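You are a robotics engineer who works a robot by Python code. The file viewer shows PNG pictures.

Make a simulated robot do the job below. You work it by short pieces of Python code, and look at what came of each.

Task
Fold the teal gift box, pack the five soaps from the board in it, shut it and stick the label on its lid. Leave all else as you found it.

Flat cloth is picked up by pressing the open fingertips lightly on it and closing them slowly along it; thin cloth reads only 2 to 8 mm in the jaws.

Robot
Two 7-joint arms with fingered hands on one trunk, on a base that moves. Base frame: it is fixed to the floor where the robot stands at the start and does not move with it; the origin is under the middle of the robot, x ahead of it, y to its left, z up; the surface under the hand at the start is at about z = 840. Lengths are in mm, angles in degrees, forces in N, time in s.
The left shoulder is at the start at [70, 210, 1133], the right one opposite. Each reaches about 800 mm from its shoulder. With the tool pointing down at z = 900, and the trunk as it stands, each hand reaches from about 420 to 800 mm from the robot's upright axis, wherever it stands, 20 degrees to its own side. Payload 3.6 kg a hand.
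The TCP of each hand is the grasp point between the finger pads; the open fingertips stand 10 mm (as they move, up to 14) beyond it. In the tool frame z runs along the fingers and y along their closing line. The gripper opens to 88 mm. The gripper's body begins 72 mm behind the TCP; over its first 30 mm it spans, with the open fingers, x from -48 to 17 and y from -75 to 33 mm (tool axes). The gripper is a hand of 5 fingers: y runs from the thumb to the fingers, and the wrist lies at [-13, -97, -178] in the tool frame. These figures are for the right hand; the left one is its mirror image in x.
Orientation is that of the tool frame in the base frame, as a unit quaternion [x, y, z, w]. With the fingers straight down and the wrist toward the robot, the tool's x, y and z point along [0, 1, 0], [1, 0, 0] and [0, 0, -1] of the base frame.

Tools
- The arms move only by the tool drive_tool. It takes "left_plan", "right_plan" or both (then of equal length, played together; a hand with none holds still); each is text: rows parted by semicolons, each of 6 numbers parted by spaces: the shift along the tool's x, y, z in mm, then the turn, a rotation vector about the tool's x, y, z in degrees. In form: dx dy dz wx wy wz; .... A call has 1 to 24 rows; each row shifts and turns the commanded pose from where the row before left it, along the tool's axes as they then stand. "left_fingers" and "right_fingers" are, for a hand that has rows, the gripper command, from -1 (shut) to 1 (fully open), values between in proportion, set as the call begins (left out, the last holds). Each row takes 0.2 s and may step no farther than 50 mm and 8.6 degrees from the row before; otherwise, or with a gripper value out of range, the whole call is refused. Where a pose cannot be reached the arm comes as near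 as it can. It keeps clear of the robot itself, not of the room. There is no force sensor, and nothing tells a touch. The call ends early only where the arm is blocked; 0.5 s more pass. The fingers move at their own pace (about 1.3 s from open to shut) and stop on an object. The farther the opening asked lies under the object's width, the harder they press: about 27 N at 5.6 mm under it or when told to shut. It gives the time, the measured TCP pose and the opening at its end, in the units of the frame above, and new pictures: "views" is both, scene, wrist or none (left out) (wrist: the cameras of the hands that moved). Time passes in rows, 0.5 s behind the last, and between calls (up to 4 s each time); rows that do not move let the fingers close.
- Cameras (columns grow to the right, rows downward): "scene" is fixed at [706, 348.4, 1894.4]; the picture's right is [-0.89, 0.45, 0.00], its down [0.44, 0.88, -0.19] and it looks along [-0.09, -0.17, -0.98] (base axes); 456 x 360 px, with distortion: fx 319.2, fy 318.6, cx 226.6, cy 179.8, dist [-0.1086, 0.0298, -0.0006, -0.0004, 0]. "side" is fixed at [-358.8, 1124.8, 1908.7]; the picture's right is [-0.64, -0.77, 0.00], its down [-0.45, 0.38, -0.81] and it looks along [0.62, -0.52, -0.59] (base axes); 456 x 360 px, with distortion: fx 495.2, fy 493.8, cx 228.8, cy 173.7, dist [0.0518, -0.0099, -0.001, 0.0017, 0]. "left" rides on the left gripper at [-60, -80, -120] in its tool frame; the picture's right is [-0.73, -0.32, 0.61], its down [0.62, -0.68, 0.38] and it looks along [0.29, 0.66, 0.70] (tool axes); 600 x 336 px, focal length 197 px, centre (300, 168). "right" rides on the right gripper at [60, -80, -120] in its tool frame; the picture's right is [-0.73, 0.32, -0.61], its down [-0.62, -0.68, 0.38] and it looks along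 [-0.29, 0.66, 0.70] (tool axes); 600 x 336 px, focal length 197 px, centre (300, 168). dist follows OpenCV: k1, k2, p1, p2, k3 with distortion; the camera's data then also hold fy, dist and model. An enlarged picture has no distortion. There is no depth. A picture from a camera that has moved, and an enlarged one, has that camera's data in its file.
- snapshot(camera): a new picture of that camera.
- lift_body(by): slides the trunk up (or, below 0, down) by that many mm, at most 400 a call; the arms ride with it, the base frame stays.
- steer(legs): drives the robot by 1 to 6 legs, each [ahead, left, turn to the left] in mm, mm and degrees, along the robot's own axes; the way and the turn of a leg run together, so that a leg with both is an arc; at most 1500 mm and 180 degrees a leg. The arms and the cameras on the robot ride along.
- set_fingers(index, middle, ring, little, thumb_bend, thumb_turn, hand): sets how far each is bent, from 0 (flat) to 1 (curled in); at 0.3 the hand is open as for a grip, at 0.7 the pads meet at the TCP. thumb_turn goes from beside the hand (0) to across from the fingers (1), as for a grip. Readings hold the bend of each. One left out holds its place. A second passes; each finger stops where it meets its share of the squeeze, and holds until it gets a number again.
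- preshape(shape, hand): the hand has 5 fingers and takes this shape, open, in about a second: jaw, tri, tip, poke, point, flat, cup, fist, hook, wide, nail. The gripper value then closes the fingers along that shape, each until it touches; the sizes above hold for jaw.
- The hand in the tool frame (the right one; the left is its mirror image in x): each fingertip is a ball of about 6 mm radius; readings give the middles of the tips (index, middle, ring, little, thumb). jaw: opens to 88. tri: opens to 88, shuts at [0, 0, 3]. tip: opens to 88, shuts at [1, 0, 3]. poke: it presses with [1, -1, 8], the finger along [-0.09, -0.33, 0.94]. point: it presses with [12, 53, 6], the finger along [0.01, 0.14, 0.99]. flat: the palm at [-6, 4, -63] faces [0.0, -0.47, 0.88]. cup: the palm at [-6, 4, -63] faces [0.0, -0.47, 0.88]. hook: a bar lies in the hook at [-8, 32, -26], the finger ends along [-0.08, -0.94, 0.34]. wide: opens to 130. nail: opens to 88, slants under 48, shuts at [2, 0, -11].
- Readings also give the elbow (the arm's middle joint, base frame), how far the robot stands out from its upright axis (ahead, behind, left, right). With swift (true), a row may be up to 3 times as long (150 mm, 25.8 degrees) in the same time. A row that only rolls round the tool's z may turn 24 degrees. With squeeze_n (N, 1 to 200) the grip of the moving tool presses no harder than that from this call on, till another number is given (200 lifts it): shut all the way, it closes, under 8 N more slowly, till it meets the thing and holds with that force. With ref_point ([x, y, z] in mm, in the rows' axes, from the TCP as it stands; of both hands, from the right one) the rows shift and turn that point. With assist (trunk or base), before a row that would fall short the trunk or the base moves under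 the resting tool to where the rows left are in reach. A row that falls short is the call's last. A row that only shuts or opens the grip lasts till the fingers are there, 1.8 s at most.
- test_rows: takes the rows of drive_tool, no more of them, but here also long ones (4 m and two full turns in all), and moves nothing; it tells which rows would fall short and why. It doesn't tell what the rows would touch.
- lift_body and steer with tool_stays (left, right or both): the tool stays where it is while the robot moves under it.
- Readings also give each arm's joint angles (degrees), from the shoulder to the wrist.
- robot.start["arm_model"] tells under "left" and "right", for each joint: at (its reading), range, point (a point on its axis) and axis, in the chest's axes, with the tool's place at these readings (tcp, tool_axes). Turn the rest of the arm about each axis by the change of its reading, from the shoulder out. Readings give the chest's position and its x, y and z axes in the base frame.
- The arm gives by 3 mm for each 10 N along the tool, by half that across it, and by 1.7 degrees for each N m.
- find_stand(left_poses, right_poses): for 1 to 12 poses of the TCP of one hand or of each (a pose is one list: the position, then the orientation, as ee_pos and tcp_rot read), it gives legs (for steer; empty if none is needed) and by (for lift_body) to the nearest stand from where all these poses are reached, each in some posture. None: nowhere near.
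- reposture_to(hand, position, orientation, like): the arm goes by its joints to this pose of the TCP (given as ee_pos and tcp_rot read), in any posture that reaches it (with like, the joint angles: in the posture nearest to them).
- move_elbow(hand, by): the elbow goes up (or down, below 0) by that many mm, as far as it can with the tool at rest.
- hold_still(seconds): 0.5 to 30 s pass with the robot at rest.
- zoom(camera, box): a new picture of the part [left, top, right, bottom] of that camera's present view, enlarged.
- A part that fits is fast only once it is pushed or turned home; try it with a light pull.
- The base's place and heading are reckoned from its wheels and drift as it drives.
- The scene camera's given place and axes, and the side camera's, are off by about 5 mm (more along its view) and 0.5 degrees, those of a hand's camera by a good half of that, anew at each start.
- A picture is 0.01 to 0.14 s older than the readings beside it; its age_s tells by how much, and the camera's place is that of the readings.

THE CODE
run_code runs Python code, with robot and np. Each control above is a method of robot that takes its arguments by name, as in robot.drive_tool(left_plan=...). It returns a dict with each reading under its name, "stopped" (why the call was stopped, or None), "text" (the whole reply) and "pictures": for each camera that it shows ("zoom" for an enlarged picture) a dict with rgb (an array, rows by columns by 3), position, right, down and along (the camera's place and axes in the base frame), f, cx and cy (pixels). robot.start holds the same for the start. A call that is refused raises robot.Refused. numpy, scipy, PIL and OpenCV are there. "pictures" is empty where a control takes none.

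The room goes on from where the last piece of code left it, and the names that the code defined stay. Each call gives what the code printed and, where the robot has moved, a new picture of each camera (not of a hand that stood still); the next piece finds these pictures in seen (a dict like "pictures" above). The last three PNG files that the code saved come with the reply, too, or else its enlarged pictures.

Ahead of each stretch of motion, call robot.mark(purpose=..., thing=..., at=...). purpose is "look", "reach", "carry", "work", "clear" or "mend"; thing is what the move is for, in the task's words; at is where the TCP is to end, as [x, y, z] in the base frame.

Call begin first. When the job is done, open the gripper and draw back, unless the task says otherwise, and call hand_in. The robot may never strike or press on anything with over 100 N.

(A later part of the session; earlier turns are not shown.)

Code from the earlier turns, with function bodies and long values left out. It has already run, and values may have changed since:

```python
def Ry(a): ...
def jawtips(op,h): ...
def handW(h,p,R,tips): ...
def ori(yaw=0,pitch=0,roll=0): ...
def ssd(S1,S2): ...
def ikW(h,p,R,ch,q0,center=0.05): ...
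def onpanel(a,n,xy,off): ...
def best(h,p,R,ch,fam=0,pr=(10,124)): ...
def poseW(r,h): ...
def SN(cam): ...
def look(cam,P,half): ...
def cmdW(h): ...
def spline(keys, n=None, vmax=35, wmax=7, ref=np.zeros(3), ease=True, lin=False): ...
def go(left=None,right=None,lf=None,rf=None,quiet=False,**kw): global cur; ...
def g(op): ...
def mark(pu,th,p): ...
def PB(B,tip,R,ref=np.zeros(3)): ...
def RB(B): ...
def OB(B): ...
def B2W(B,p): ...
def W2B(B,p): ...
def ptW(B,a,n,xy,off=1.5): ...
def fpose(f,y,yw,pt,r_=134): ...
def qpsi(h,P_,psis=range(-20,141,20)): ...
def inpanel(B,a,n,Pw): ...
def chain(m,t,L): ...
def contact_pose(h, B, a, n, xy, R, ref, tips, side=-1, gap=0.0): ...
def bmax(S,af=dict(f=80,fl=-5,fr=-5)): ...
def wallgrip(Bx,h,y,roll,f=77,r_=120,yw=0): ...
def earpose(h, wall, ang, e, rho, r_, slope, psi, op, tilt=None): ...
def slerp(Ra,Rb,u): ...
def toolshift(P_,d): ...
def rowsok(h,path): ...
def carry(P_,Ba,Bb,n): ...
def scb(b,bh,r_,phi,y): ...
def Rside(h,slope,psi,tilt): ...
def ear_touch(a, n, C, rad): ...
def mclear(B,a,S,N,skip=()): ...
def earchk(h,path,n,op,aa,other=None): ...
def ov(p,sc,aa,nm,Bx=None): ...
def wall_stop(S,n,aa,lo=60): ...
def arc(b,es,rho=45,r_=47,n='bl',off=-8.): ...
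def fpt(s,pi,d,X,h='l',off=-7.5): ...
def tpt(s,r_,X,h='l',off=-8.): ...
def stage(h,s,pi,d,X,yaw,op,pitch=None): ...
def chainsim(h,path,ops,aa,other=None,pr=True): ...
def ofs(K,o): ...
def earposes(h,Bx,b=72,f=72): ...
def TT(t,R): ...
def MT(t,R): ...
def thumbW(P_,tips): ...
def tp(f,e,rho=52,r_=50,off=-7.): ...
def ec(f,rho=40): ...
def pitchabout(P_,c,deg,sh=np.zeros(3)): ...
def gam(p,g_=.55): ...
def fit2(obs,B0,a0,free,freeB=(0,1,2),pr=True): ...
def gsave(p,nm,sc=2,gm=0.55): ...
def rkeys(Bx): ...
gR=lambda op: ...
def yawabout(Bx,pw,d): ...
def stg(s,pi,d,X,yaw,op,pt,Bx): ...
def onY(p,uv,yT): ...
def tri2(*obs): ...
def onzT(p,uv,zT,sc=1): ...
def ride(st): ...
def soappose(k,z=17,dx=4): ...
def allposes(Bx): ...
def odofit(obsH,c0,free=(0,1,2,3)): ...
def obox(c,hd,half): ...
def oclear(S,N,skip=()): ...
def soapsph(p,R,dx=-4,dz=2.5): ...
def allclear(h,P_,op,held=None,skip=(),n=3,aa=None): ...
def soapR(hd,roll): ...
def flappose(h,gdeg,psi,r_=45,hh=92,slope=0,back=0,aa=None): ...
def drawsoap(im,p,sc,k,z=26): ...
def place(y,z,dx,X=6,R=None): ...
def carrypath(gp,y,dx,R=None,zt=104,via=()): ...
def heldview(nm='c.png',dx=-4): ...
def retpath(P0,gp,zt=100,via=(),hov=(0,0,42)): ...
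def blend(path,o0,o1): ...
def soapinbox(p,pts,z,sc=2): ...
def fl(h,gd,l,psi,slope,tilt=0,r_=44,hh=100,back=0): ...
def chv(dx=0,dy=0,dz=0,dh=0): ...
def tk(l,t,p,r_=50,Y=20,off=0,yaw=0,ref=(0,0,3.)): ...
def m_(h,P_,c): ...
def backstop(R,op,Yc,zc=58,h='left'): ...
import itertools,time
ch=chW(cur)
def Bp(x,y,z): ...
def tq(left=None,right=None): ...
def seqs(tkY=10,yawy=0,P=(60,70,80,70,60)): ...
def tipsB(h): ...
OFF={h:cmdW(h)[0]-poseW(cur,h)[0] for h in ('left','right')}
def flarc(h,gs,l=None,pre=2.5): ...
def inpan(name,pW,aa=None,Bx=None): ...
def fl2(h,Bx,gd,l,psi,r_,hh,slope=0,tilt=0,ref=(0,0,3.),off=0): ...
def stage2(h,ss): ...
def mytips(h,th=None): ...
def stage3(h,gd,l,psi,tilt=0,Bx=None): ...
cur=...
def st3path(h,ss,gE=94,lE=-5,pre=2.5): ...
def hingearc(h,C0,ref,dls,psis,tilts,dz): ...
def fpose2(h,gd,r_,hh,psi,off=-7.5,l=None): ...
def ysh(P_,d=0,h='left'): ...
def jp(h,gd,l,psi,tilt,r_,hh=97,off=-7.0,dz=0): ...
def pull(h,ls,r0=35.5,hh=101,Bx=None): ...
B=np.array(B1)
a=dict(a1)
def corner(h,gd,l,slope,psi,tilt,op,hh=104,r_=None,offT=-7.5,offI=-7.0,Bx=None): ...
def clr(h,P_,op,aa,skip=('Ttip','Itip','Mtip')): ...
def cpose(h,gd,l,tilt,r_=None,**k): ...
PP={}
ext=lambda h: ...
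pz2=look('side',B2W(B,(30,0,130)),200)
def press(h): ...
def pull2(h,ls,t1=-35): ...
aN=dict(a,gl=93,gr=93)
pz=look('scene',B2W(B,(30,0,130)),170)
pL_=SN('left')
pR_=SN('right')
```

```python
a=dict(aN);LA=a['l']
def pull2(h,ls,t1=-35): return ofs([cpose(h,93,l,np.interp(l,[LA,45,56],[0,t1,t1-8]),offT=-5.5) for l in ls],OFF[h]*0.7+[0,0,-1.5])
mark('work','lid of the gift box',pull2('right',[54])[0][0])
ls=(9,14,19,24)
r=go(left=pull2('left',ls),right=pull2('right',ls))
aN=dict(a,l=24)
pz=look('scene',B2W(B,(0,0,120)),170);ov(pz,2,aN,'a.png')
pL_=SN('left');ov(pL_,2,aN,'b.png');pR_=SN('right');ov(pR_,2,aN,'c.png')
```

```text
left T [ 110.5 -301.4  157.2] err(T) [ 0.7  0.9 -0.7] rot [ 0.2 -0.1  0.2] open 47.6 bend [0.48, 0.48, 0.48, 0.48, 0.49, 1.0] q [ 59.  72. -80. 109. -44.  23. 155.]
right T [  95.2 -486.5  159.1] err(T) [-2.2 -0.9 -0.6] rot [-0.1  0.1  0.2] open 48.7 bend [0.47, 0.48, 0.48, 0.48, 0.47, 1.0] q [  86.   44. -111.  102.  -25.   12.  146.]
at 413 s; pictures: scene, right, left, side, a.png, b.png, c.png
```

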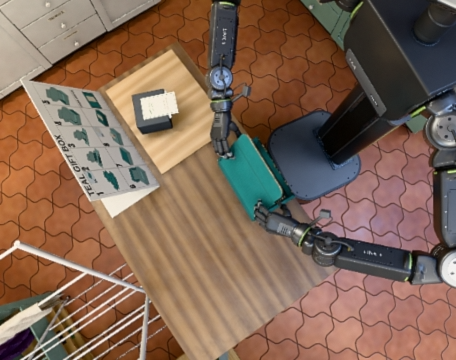

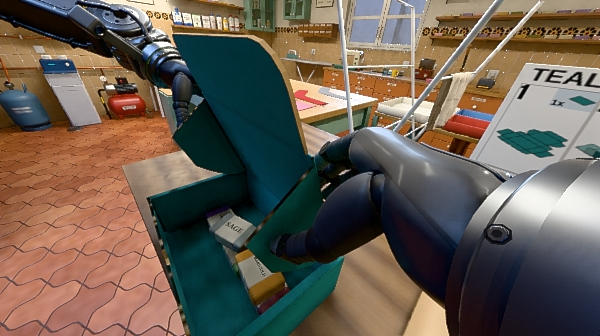

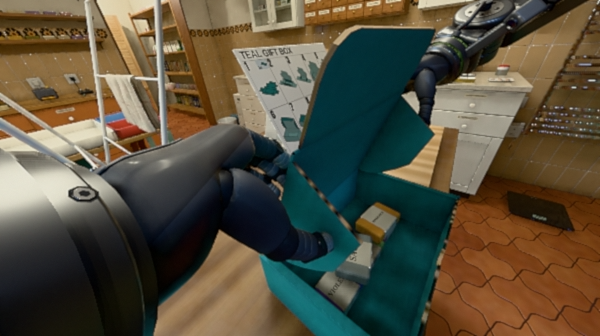

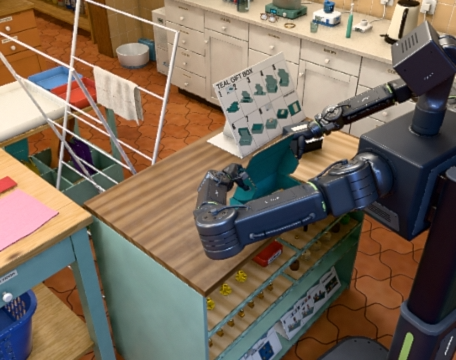

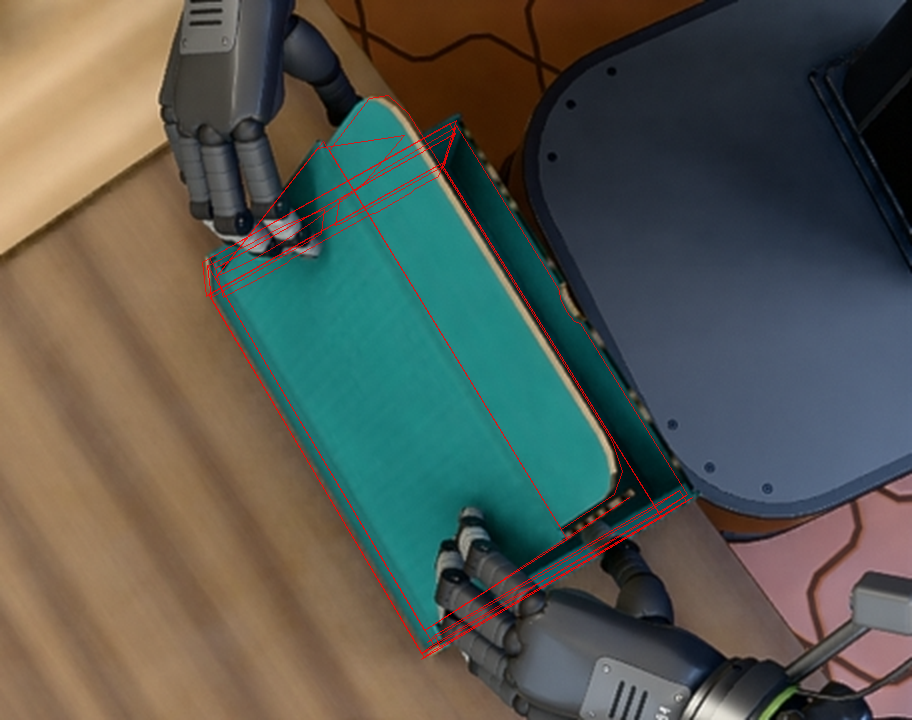

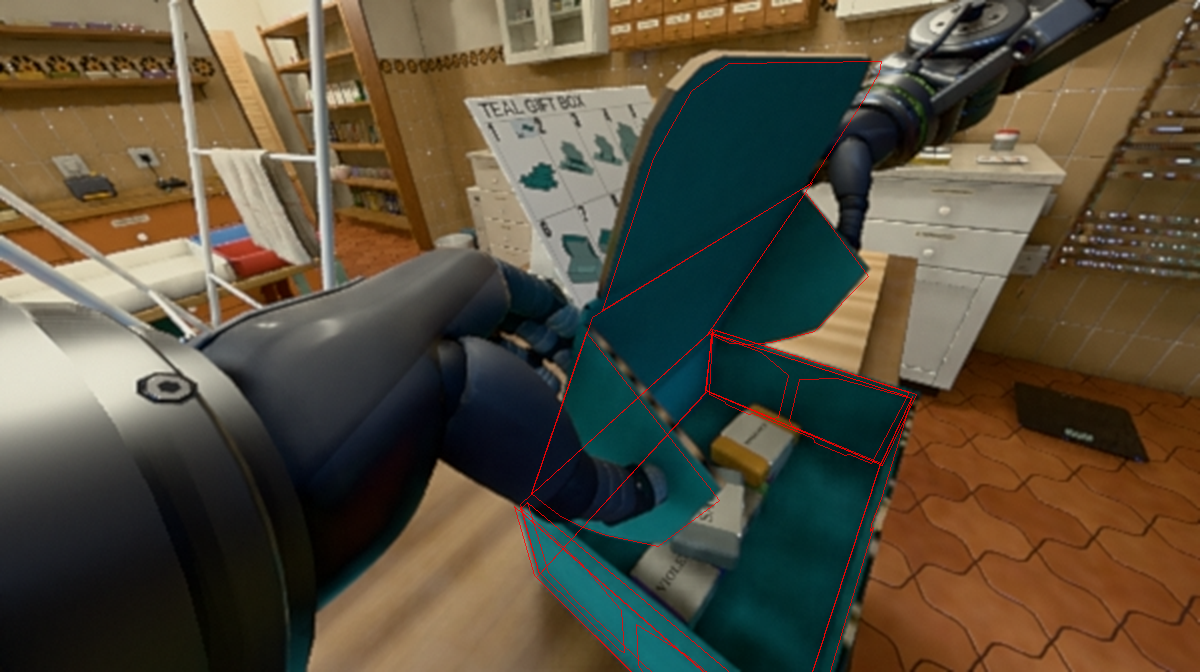

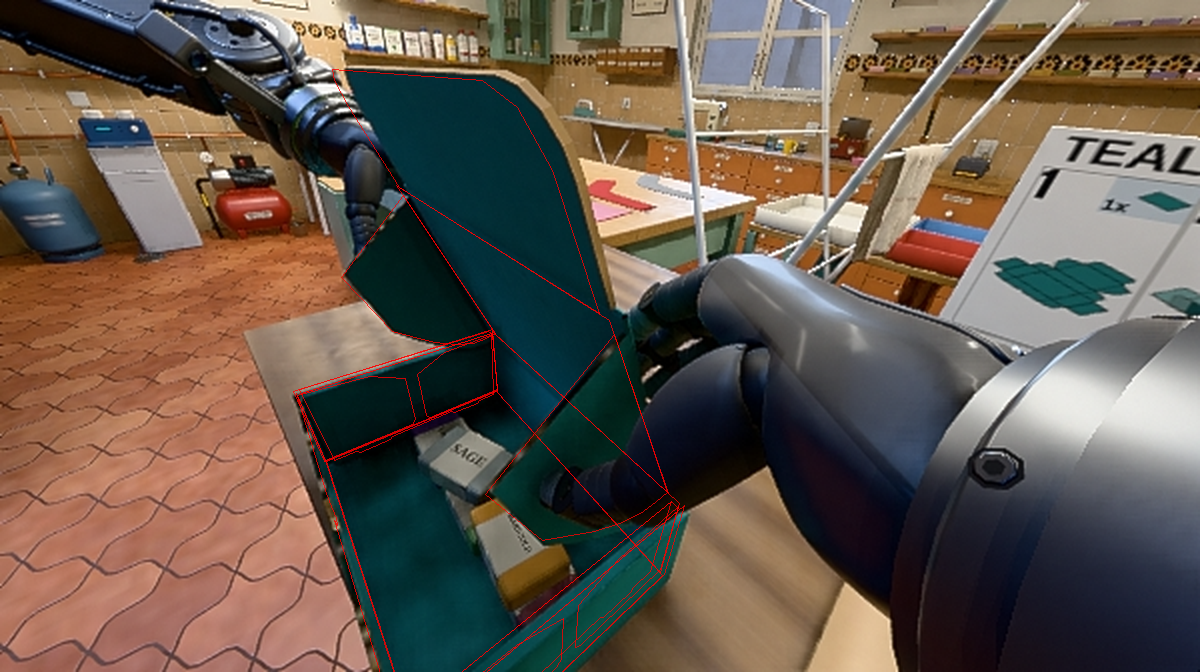

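```python
ls=(30,36,42,48,54)
for h in ('left','right'): print([clr(h,P_,48,dict(a,l=l)) for P_,l in zip(pull2(h,ls),ls)])
t_=tq(left=pull2('left',ls),right=pull2('right',ls));print(t_)
if 'every row' in t_[0]:
    r=go(left=pull2('left',ls),right=pull2('right',ls))
    aN=dict(a,l=53)
    pz=look('scene',B2W(B,(-20,0,120)),190);ov(pz,2,aN,'a.png')
    pL_=SN('left');ov(pL_,2,aN,'b.png');pR_=SN('right');ov(pR_,2,aN,'c.png')
```

```text
[(4, 'gl:Tmid'), (4, 'gl:Tmid'), (4, 'gl:Tmid'), (4, 'gl:Tmid'), (3, 'l:Rtip')]
[(6, 'gr:Tmid'), (6, 'gr:Tmid'), (6, 'gr:Tmid'), (6, 'gr:Tmid'), (6, 'l:Rtip')]
['every row is in reach']
left T [  77.1 -298.6  117.4] err(T) [0.7 1.1 0.6] rot [ 0.2 -0.   0.1] open 50.0 bend [0.48, 0.48, 0.48, 0.48, 0.48, 1.0] q [ 13.  70. -44. 116. -22.  13.  98.]
right T [  60.9 -484.5  118.5] err(T) [-3.  -1.3 -0.1] rot [-0.3  0.2  0.2] open 48.5 bend [0.49, 0.48, 0.48, 0.48, 0.48, 1.0] q [ 54.  51. -85. 110. -39.   2. 120.]
at 415 s; pictures: scene, right, left, side, a.png, b.png, c.png
```

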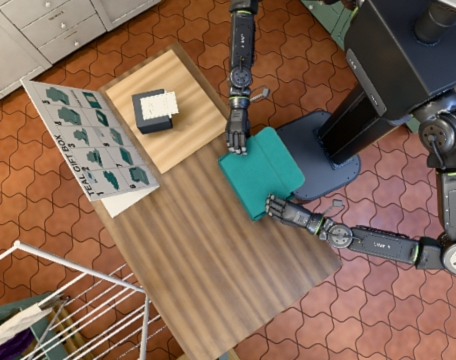

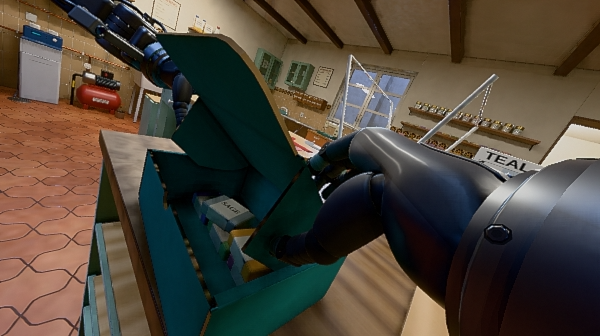

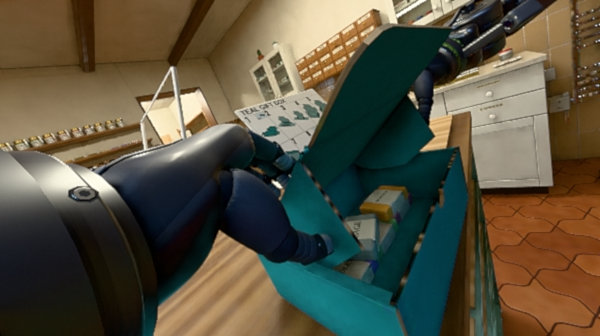

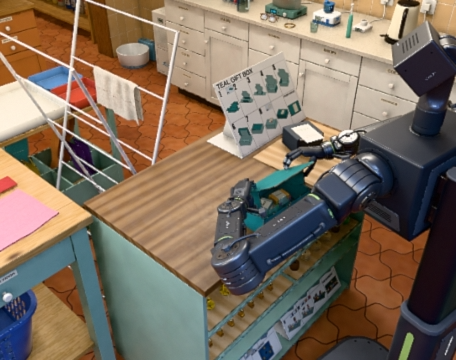

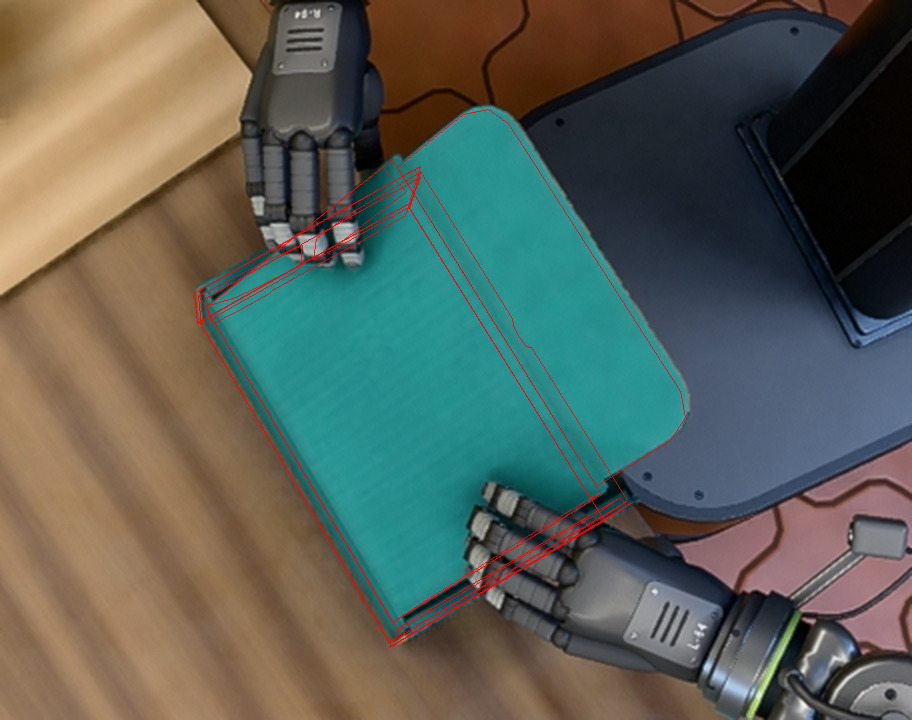

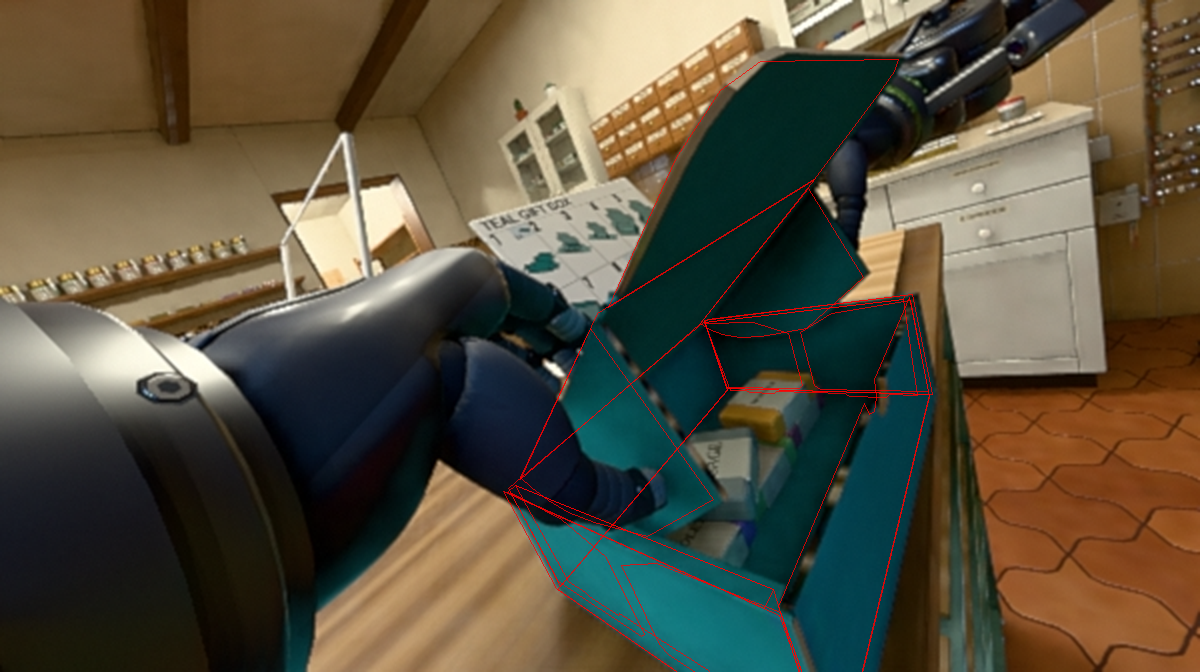

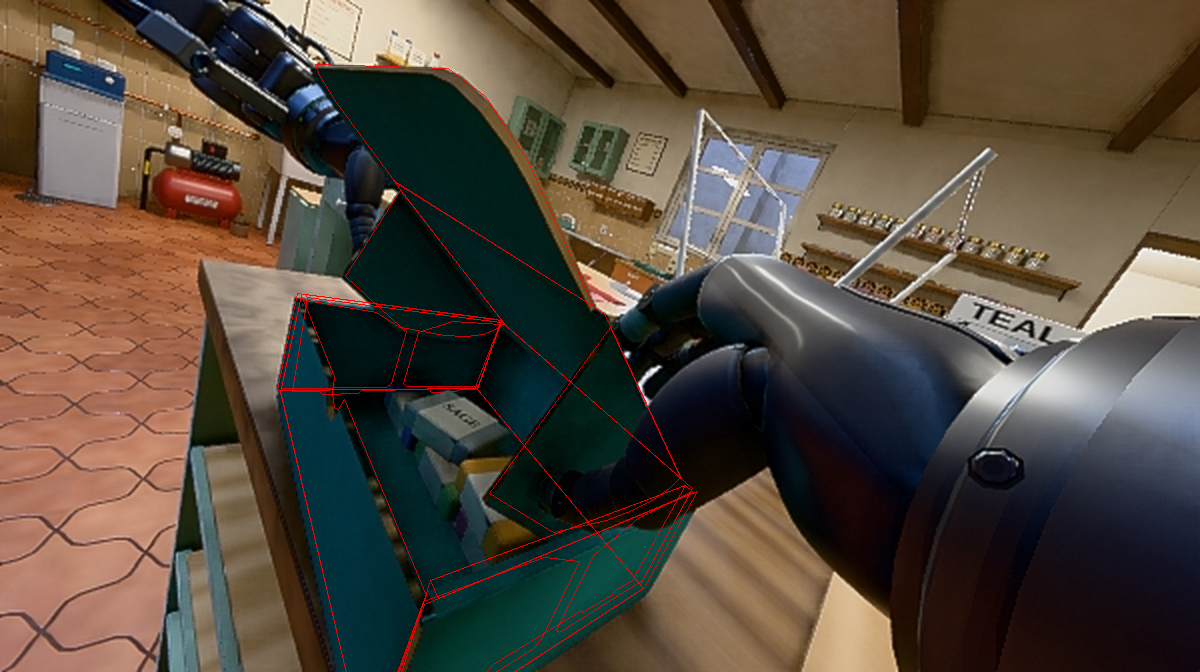

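```python
obs=[(pz,2,'sl',(75.5,185.5),(391,647)),(pz,2,'sl',(-75.5,185.5),(637,499)),(pz,2,'l',(291,-103),(399,155)),(pz,2,'t',(356,-80),(510,117)),(pz,2,'t',(351,92),(689,412)),
(pR_,2,'sl',(-75.5,113.5),(277,390)),(pR_,2,'sr',(-75.5,-185.5),(424,600)),(pR_,2,'gr',(262,-164.5),(489,493)),(pR_,2,'gl',(262,164.5),(345,274)),(pL_,2,'gl',(262,164.5),(722,499)),(pL_,2,'gr',(262,-164.5),(869,271)),(pL_,2,'sr',(-75.5,-185.5),(918,294))]
B1,a1=fit2(obs,B,aN,['l','gl','gr','t'])
a=dict(aN,l=a1['l'],gl=a1['gl'],gr=a1['gr'],t=0);B=np.array(B1)
a40=dict(a,l=40,gl=89,gr=89);a70=dict(a,l=70,gl=89,gr=89,t=100)
def chainq(h,poses,q=None):
    q=np.array(cur[h+'_joint angles']) if q is None else q;mm=99;em=0
    for P_ in poses:
        o=ikW(h,P_[0],P_[1],ch,q);q=np.array(o[0]);mm=min(mm,o[3]);em=max(em,o[1])
    return q,mm,em,o[3]
c0=cmdW('left');res=[]
for slope,psi,tilt in itertools.product((30,45,60),(-30,-45,-60),(-35,-25,-15,-5)):
    R=Rside('left',slope,psi,tilt)
    b_=backstop(R,48,10)
    if b_ is None: continue
    e=b_[2];path=spline([c0,(Bp(40,130,150),slerp(c0[1],e[1],0.4)),(Bp(120,60,110),slerp(c0[1],e[1],0.85)),e],n=8)
    q,mm,em,ml=chainq('left',path)
    res.append((round(ml),round(em),slope,psi,tilt,b_[0],b_[1],q.round(0).tolist()))
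for r_ in sorted(res,key=lambda x:-x[5][0]): print(r_)
```

```text
B [  83.7 -392.3   -4.4] {'l': np.float64(52.3), 'gl': np.float64(92.1), 'gr': np.float64(91.9), 't': np.float64(1.0)} res mm [8.1 1.9 2.9 1.9 1.5 2.3 4.5 1.  0.4 2.1 2.2 0.2]
(0, 8, 30, -60, -5, (10.6, 'b:Tmid'), 'Ttip', [69.0, 11.0, -118.0, 17.0, -0.0, 81.0, 127.0])
(18, 0, 30, -45, -5, (8.7, 'b:Tmid'), 'Ttip', [63.0, 25.0, -90.0, 39.0, -23.0, 63.0, 138.0])
(5, 0, 30, -60, -15, (8.6, 'b:Tmid'), 'Ttip', [65.0, 16.0, -86.0, 27.0, -32.0, 76.0, 127.0])
(17, 0, 45, -60, -5, (7.8, 'b:Tmid'), 'Ttip', [69.0, 23.0, -92.0, 42.0, -36.0, 64.0, 134.0])
(27, 0, 30, -45, -15, (6.8, 'b:Tmid'), 'Ttip', [63.0, 30.0, -89.0, 51.0, -23.0, 54.0, 131.0])
(30, 0, 45, -45, -5, (6.4, 'b:Tmid'), 'Ttip', [70.0, 33.0, -98.0, 60.0, -30.0, 44.0, 142.0])
(19, 0, 30, -60, -25, (6.3, 'b:Tmid'), 'Ttip', [66.0, 26.0, -88.0, 47.0, -33.0, 62.0, 124.0])
(35, 0, 30, -30, -5, (6.1, 'b:Tmid'), 'Ttip', [64.0, 36.0, -96.0, 61.0, -11.0, 39.0, 137.0])
(29, 0, 45, -60, -15, (5.4, 'b:Tmid'), 'Ttip', [69.0, 30.0, -93.0, 57.0, -39.0, 52.0, 132.0])
(35, 0, 30, -45, -25, (4.6, 'b:Tmid'), 'Ttip', [62.0, 35.0, -87.0, 60.0, -25.0, 46.0, 124.0])
(31, 0, 60, -60, -5, (4.5, 'b:Tmid'), 'Ttip', [73.0, 31.0, -98.0, 63.0, -48.0, 46.0, 141.0])
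(33, 0, 45, -30, -5, (4.4, 'b:Tmid'), 'Ttip', [76.0, 38.0, -111.0, 74.0, -13.0, 22.0, 139.0])
(45, 0, 30, -30, -15, (4.3, 'b:Tmid'), 'Ttip', [61.0, 39.0, -91.0, 66.0, -11.0, 34.0, 127.0])
(36, 0, 45, -45, -15, (4.0, 'b:Tmid'), 'Ttip', [70.0, 37.0, -98.0, 69.0, -32.0, 34.0, 136.0])
(29, 0, 30, -60, -35, (3.9, 'b:Tmid'), 'Ttip', [65.0, 32.0, -87.0, 59.0, -36.0, 52.0, 120.0])
(21, 0, 60, -45, -5, (3.7, 'b:Tmid'), 'Ttip', [80.0, 35.0, -111.0, 74.0, -41.0, 27.0, 151.0])
(39, 0, 45, -60, -25, (2.8, 'b:Tmid'), 'Ttip', [69.0, 35.0, -92.0, 68.0, -44.0, 42.0, 129.0])
(14, 0, 60, -30, -5, (2.4, 'b:Tmid'), 'Ttip', [93.0, 33.0, -133.0, 84.0, 3.0, 5.0, 129.0])
(42, 0, 30, -45, -35, (2.3, 'b:Tmid'), 'Ttip', [59.0, 38.0, -83.0, 68.0, -27.0, 39.0, 116.0])
(40, 0, 45, -30, -15, (2.0, 'b:Tmid'), 'Ttip', [73.0, 42.0, -107.0, 80.0, -10.0, 15.0, 126.0])
(30, 0, 60, -60, -15, (1.8, 'b:Tmid'), 'Ttip', [74.0, 35.0, -99.0, 74.0, -54.0, 35.0, 142.0])
(44, 0, 45, -45, -25, (1.5, 'b:Tmid'), 'Ttip', [69.0, 41.0, -97.0, 77.0, -32.0, 25.0, 128.0])
(28, 0, 60, -45, -15, (0.9, 'b:Tmid'), 'Ttip', [85.0, 37.0, -119.0, 83.0, -34.0, 13.0, 141.0])
(45, 0, 45, -60, -35, (0.0, 'b:Tmid'), 'Ttip', [68.0, 39.0, -92.0, 77.0, -49.0, 32.0, 127.0])
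(51, 0, 30, -30, -25, (-0.5, 'gl:cam'), 'Ttip', [57.0, 41.0, -85.0, 71.0, -12.0, 30.0, 116.0])
(25, 0, 60, -30, -15, (-2.8, 'l:cam'), 'Ttip', [86.0, 40.0, -122.0, 90.0, 13.0, -5.0, 103.0])
(29, 0, 60, -60, -25, (-5.3, 'l:cam'), 'Ttip', [76.0, 39.0, -103.0, 83.0, -61.0, 23.0, 143.0])
(30, 0, 60, -60, -35, (-6.7, 'l:cam'), 'Ttip', [83.0, 39.0, -117.0, 89.0, -57.0, 7.0, 137.0])
(57, 0, 45, -30, -35, (-11.0, 'gl:flange'), 'Ttip', [55.0, 46.0, -85.0, 87.0, -9.0, 6.0, 96.0])
(56, 0, 45, -45, -35, (-12.0, 'l:Tbase'), 'Itip', [58.0, 51.0, -89.0, 88.0, -31.0, 19.0, 111.0])
(49, 0, 45, -30, -25, (-13.1, 'l:cam'), 'Ttip', [67.0, 45.0, -98.0, 85.0, -8.0, 9.0, 111.0])
(28, 0, 60, -45, -25, (-13.5, 'l:Tbase'), 'Itip', [81.0, 49.0, -119.0, 97.0, -24.0, 1.0, 116.0])
(53, 0, 30, -30, -35, (-15.1, 'gl:cam'), 'Ttip', [51.0, 42.0, -78.0, 75.0, -12.0, 28.0, 105.0])
(41, 0, 60, -30, -35, (-17.0, 'gl:palm'), 'Itip', [38.0, 52.0, -73.0, 103.0, -8.0, -12.0, 77.0])
(41, 0, 60, -45, -35, (-17.4, 'l:palm'), 'Itip', [69.0, 53.0, -106.0, 99.0, -18.0, -4.0, 94.0])
(41, 0, 60, -30, -25, (-19.2, 'l:palm'), 'Itip', [59.0, 54.0, -94.0, 103.0, 5.0, -13.0, 83.0])
at 415 s; pictures: none, as the robot has not moved
```

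```python
YT=8;YY=15
def Rt_(p,yy=YY): return ori(0,p,0)@Ry(yy)
def tpose(l,t,p,r_=50,off=0,ref=(0,0,3.),Y=None,yy=YY,Bx=None):
    aa=dict(a,l=l,t=t);pt=onpanel(aa,'t',(291+r_,YT if Y is None else Y),off)
    return PB(B if Bx is None else Bx,pt,Rt_(p,yy),np.array(ref,float))
c0=cmdW('right');e=tpose(a['l'],0,70,r_=51);be=W2B(B,e[0]);b0=W2B(B,c0[0]);print(b0.round(0),be.round(0))
keys=[c0,(Bp(b0[0]-4,b0[1]-24,b0[2]+20),slerp(c0[1],e[1],0.12)),(Bp(-62,-142,174),slerp(c0[1],e[1],0.6)),(Bp(-90,-100,195),slerp(c0[1],e[1],0.92)),(Bp(-90,-40,195),e[1]),e]
pathR=spline(keys,vmax=34,wmax=7.5);print(len(pathR))
SLh=handW('left',*poseW(cur,'left'),jawtips(48,'left'))[0]
for P_ in pathR: print('  ',W2B(B,P_[0]).round(0),[(round(c[0]),)+tuple(c[1:]) for c in allclear('right',P_,48,None,n=3)],round(best('right',*P_,ch)[0]),round(ssd(SLh,handW('right',*P_,jawtips(48,'right'))[0])))
TI=np.array(jawtips(40,'right'))
later=[tpose(46,30,78),tpose(38,70,90),tpose(38,98,86,r_=46,off=-7,ref=TI[1]),tpose(40,50,38,r_=38,off=-7.5,ref=TI[4]),tpose(45,108,38,r_=36,off=-7.5,ref=TI[4]),tpose(66,110,38,r_=36,off=-7.5,ref=TI[4]),tpose(76,100,38,r_=36,off=-7.5,ref=TI[4])]
print([round(best('right',*P_,ch)[0]) for P_ in later])
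print(tq(right=pathR+later))
```

```text
[-13. -92. 119.] [-84.   7. 194.]
12
   [ -16. -112.  135.] [(10, 'l:Itip'), (12, 'gr:Itip'), (34, 't:Imid')] 29 157
   [ -20. -123.  146.] [(17, 'gr:Itip'), (17, 'l:Itip'), (30, 't:Itip')] 25 171
   [ -30. -132.  155.] [(23, 'gr:Itip'), (23, 'l:Itip'), (28, 't:Itip')] 20 184
   [ -42. -138.  162.] [(27, 'l:Itip'), (28, 'gr:Itip'), (30, 't:Itip')] 15 195
   [ -56. -142.  170.] [(33, 't:Itip'), (34, 'l:Itip'), (37, 'gr:Itip')] 11 205
   [ -69. -139.  179.] [(32, 't:Itip'), (43, 'l:Itip'), (48, 'gr:Itip')] 8 210
   [ -82. -123.  189.] [(24, 't:Itip'), (49, 'l:Ttip'), (53, 'gr:Ttip')] 7 205
   [ -90. -102.  195.] [(18, 't:Itip'), (51, 'l:Ttip'), (56, 'gr:Ttip')] 9 193
   [-91. -74. 195.] [(16, 't:Itip'), (51, 'l:Ttip'), (62, 'gr:Ttip')] 12 170
   [-90. -43. 195.] [(16, 't:Ltip'), (50, 'l:Ttip'), (76, 'gr:Rtip')] 16 144
   [-88. -16. 195.] [(17, 't:Ltip'), (47, 'l:Ttip'), (86, 'gr:Ltip')] 20 123
   [-84.   7. 194.] [(19, 't:Ltip'), (43, 'l:Ttip'), (86, 'f:Ttip')] 23 106
[30, 29, 26, 9, 17, 23, 25]
['every row is in reach']
at 415 s; pictures: scene, side
```

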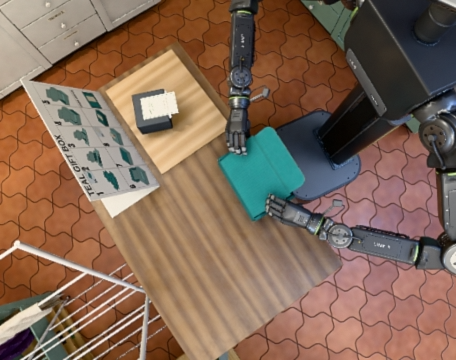

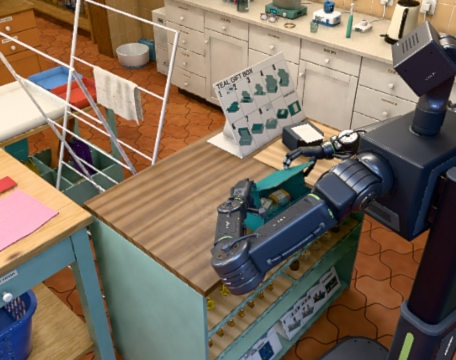

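```python
mark('reach','tuck of the lid',e[0])
r=go(right=blend(pathR,0*OFF['right'],OFF['right']))
pz=look('scene',B2W(B,(-20,0,120)),190);ov(pz,2,a,'a.png')
pL_=SN('left');ov(pL_,2,a,'b.png');pR_=SN('right');ov(pR_,2,a,'c.png')
P_=poseW(cur,'right');print([inpan('t',P_[0]+P_[1]@np.array(t_)).round(1).tolist() for t_ in cur['right_fingertips']])
```

```text
right T [   0.5 -378.8  197.2] err(T) [-1.7 -1.   1.3] rot [-0.3 -0.   0.1] open 47.6 bend [0.48, 0.48, 0.48, 0.48, 0.48, 1.0] q [ 14.  19. -78. 122. -84. -62.  87.]
[[354.3, 13.1, -30.1], [351.2, -1.0, -31.3], [350.8, -14.7, -32.2], [356.8, -30.7, -31.9], [334.9, 7.8, 26.6]]
at 418 s; pictures: scene, right, left, side, a.png, b.png, c.png
```

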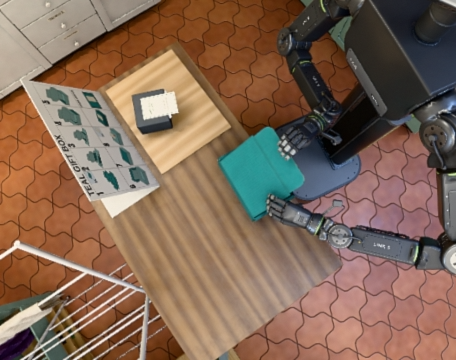

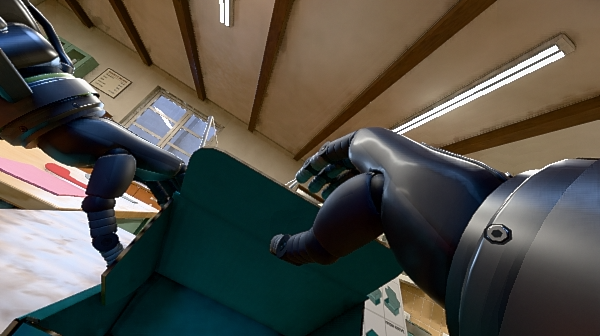

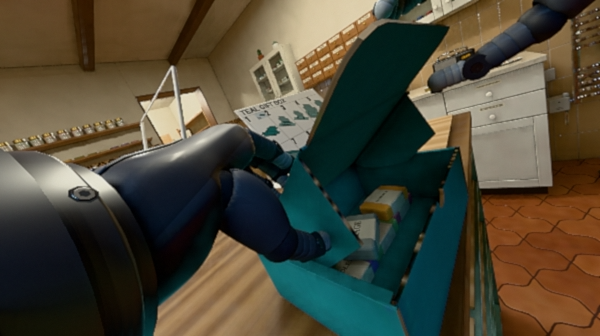

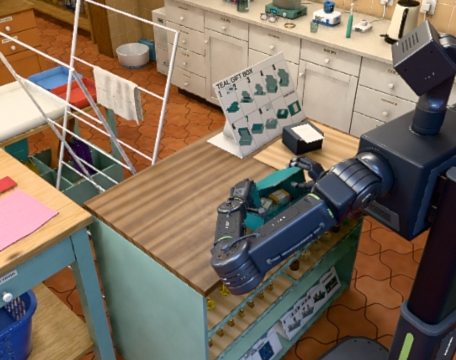

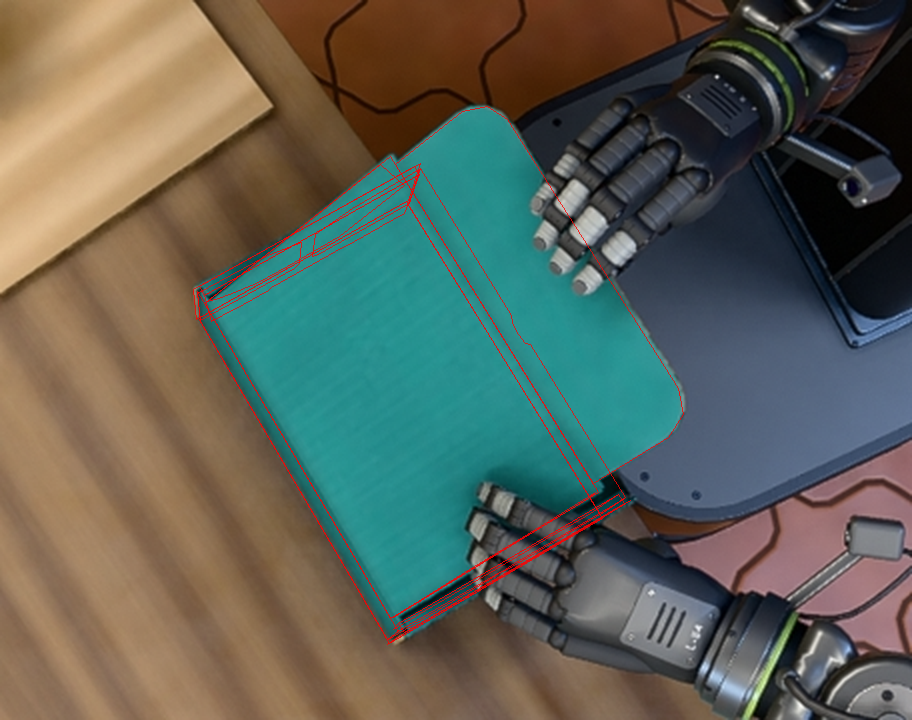

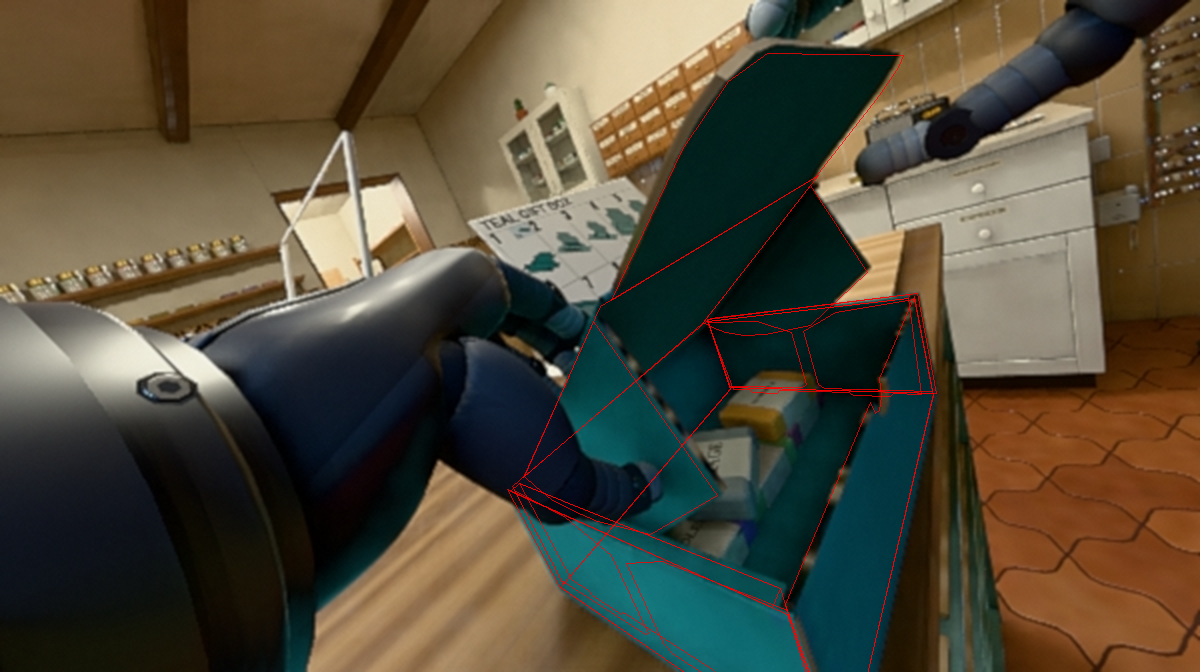

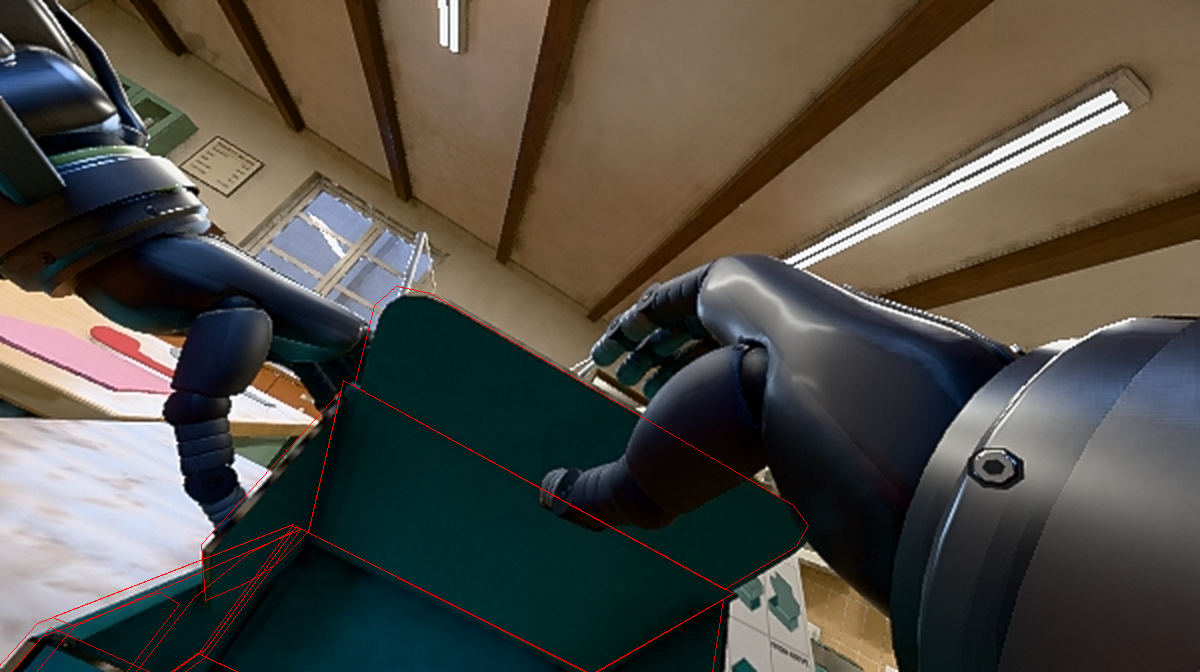

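```python
c0=cmdW('left');b0=W2B(B,c0[0])
bs=backstop(Rside('left',30,-30,-10),48,YT)[2];bs=(bs[0]+RB(B)@np.array([1.0,0,0]),bs[1]);be=W2B(B,bs[0]);print(b0.round(0),be.round(0))
keys=[c0,(Bp(b0[0]+8,b0[1]+18,b0[2]+17),slerp(c0[1],bs[1],0.1)),(Bp(62,105,140),slerp(c0[1],bs[1],0.5)),(Bp(118,45,100),slerp(c0[1],bs[1],0.9)),(Bp(be[0]+13,be[1]+4,be[2]+5),bs[1]),bs]
pathL=spline(keys,vmax=32,wmax=7);print(len(pathL))
for P_ in pathL: print('  ',W2B(B,P_[0]).round(0),[(round(c[0]),)+tuple(c[1:]) for c in allclear('left',P_,48,None,n=3)])
pL=[cmdW('left')]+blend(pathL,0*OFF['left'],np.array([-0.7,-0.9,-0.6]))
t_=tq(left=pL,right=[cmdW('right')]*len(pL));print(t_)
```

```text
[-14.  92. 117.] [110.  -6.  64.]
9
   [ -7. 110. 133.] [(13, 'gl:Ttip'), (13, 'l:Itip'), (34, 'pl:Ttip')]
   [ 13. 108. 137.] [(11, 'gl:Ttip'), (14, 'l:Ttip'), (40, 'pl:Ttip')]
   [ 49. 106. 140.] [(12, 'gl:Ttip'), (12, 'l:Ttip'), (44, 'pl:Ttip')]
   [ 76. 100. 137.] [(21, 'gl:Ttip'), (21, 'l:Ttip'), (44, 'pl:Ttip')]
   [100.  79. 123.] [(24, 'l:Ttip'), (25, 'gl:Ttip'), (32, 'b:Ttip')]
   [116.  53. 105.] [(20, 'l:Ttip'), (20, 'b:Ttip'), (38, 'gl:Ttip')]
   [121.  27.  89.] [(14, 'b:Ttip'), (14, 'l:Ttip'), (48, 'sl:ring')]
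   [123.   3.  73.] [(14, 'b:Ttip'), (15, 'l:Ttip'), (31, 'sl:ring')]
   [110.  -6.  64.] [(1, 'b:Ttip'), (7, 'l:Tmid'), (16, 'sl:ring')]
['every row is in reach']
at 418 s; pictures: scene, side
```

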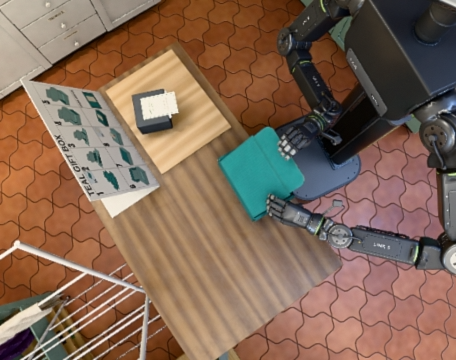

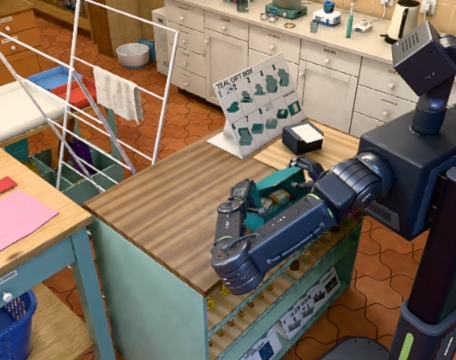

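```python
mark('work','tuck of the lid',tpose(38,70,90)[0])
r=go(right=[cmdW('right')],rf=-1)
P_=poseW(cur,'right');print([inpan('t',P_[0]+P_[1]@np.array(t_)).round(1).tolist() for t_ in cur['right_fingertips']])
if cur['right_opening']<4:
    mark('reach','back wall of the gift box',bs[0])
    r=go(left=pL[1:-1])
    pz=look('scene',B2W(B,(0,0,120)),190);ov(pz,2,a,'a.png')
    pL_=SN('left');ov(pL_,2,a,'b.png');pR_=SN('right');ov(pR_,2,a,'c.png')
```

```text
right T [   0.4 -378.7  197.1] err(T) [-1.8 -0.8  1.2] rot [-0.4  0.1  0. ] open 0.0 bend [0.7, 0.71, 0.71, 0.71, 0.7, 1.0] q [ 14.  19. -78. 122. -84. -62.  87.]
[[346.2, 11.8, -5.5], [343.4, -1.1, -6.7], [342.1, -15.6, -5.7], [348.2, -31.4, -5.2], [341.1, 7.8, 5.2]]
left T [ 207.7 -397.4   73.9] err(T) [1.7 1.8 1.5] rot [ 0.   0.  -0.1] open 48.0 bend [0.48, 0.49, 0.48, 0.48, 0.49, 1.0] q [ 55.  36. -74.  60. -33.  42. 145.]
at 422 s; pictures: scene, right, left, side, a.png, b.png, c.png
```

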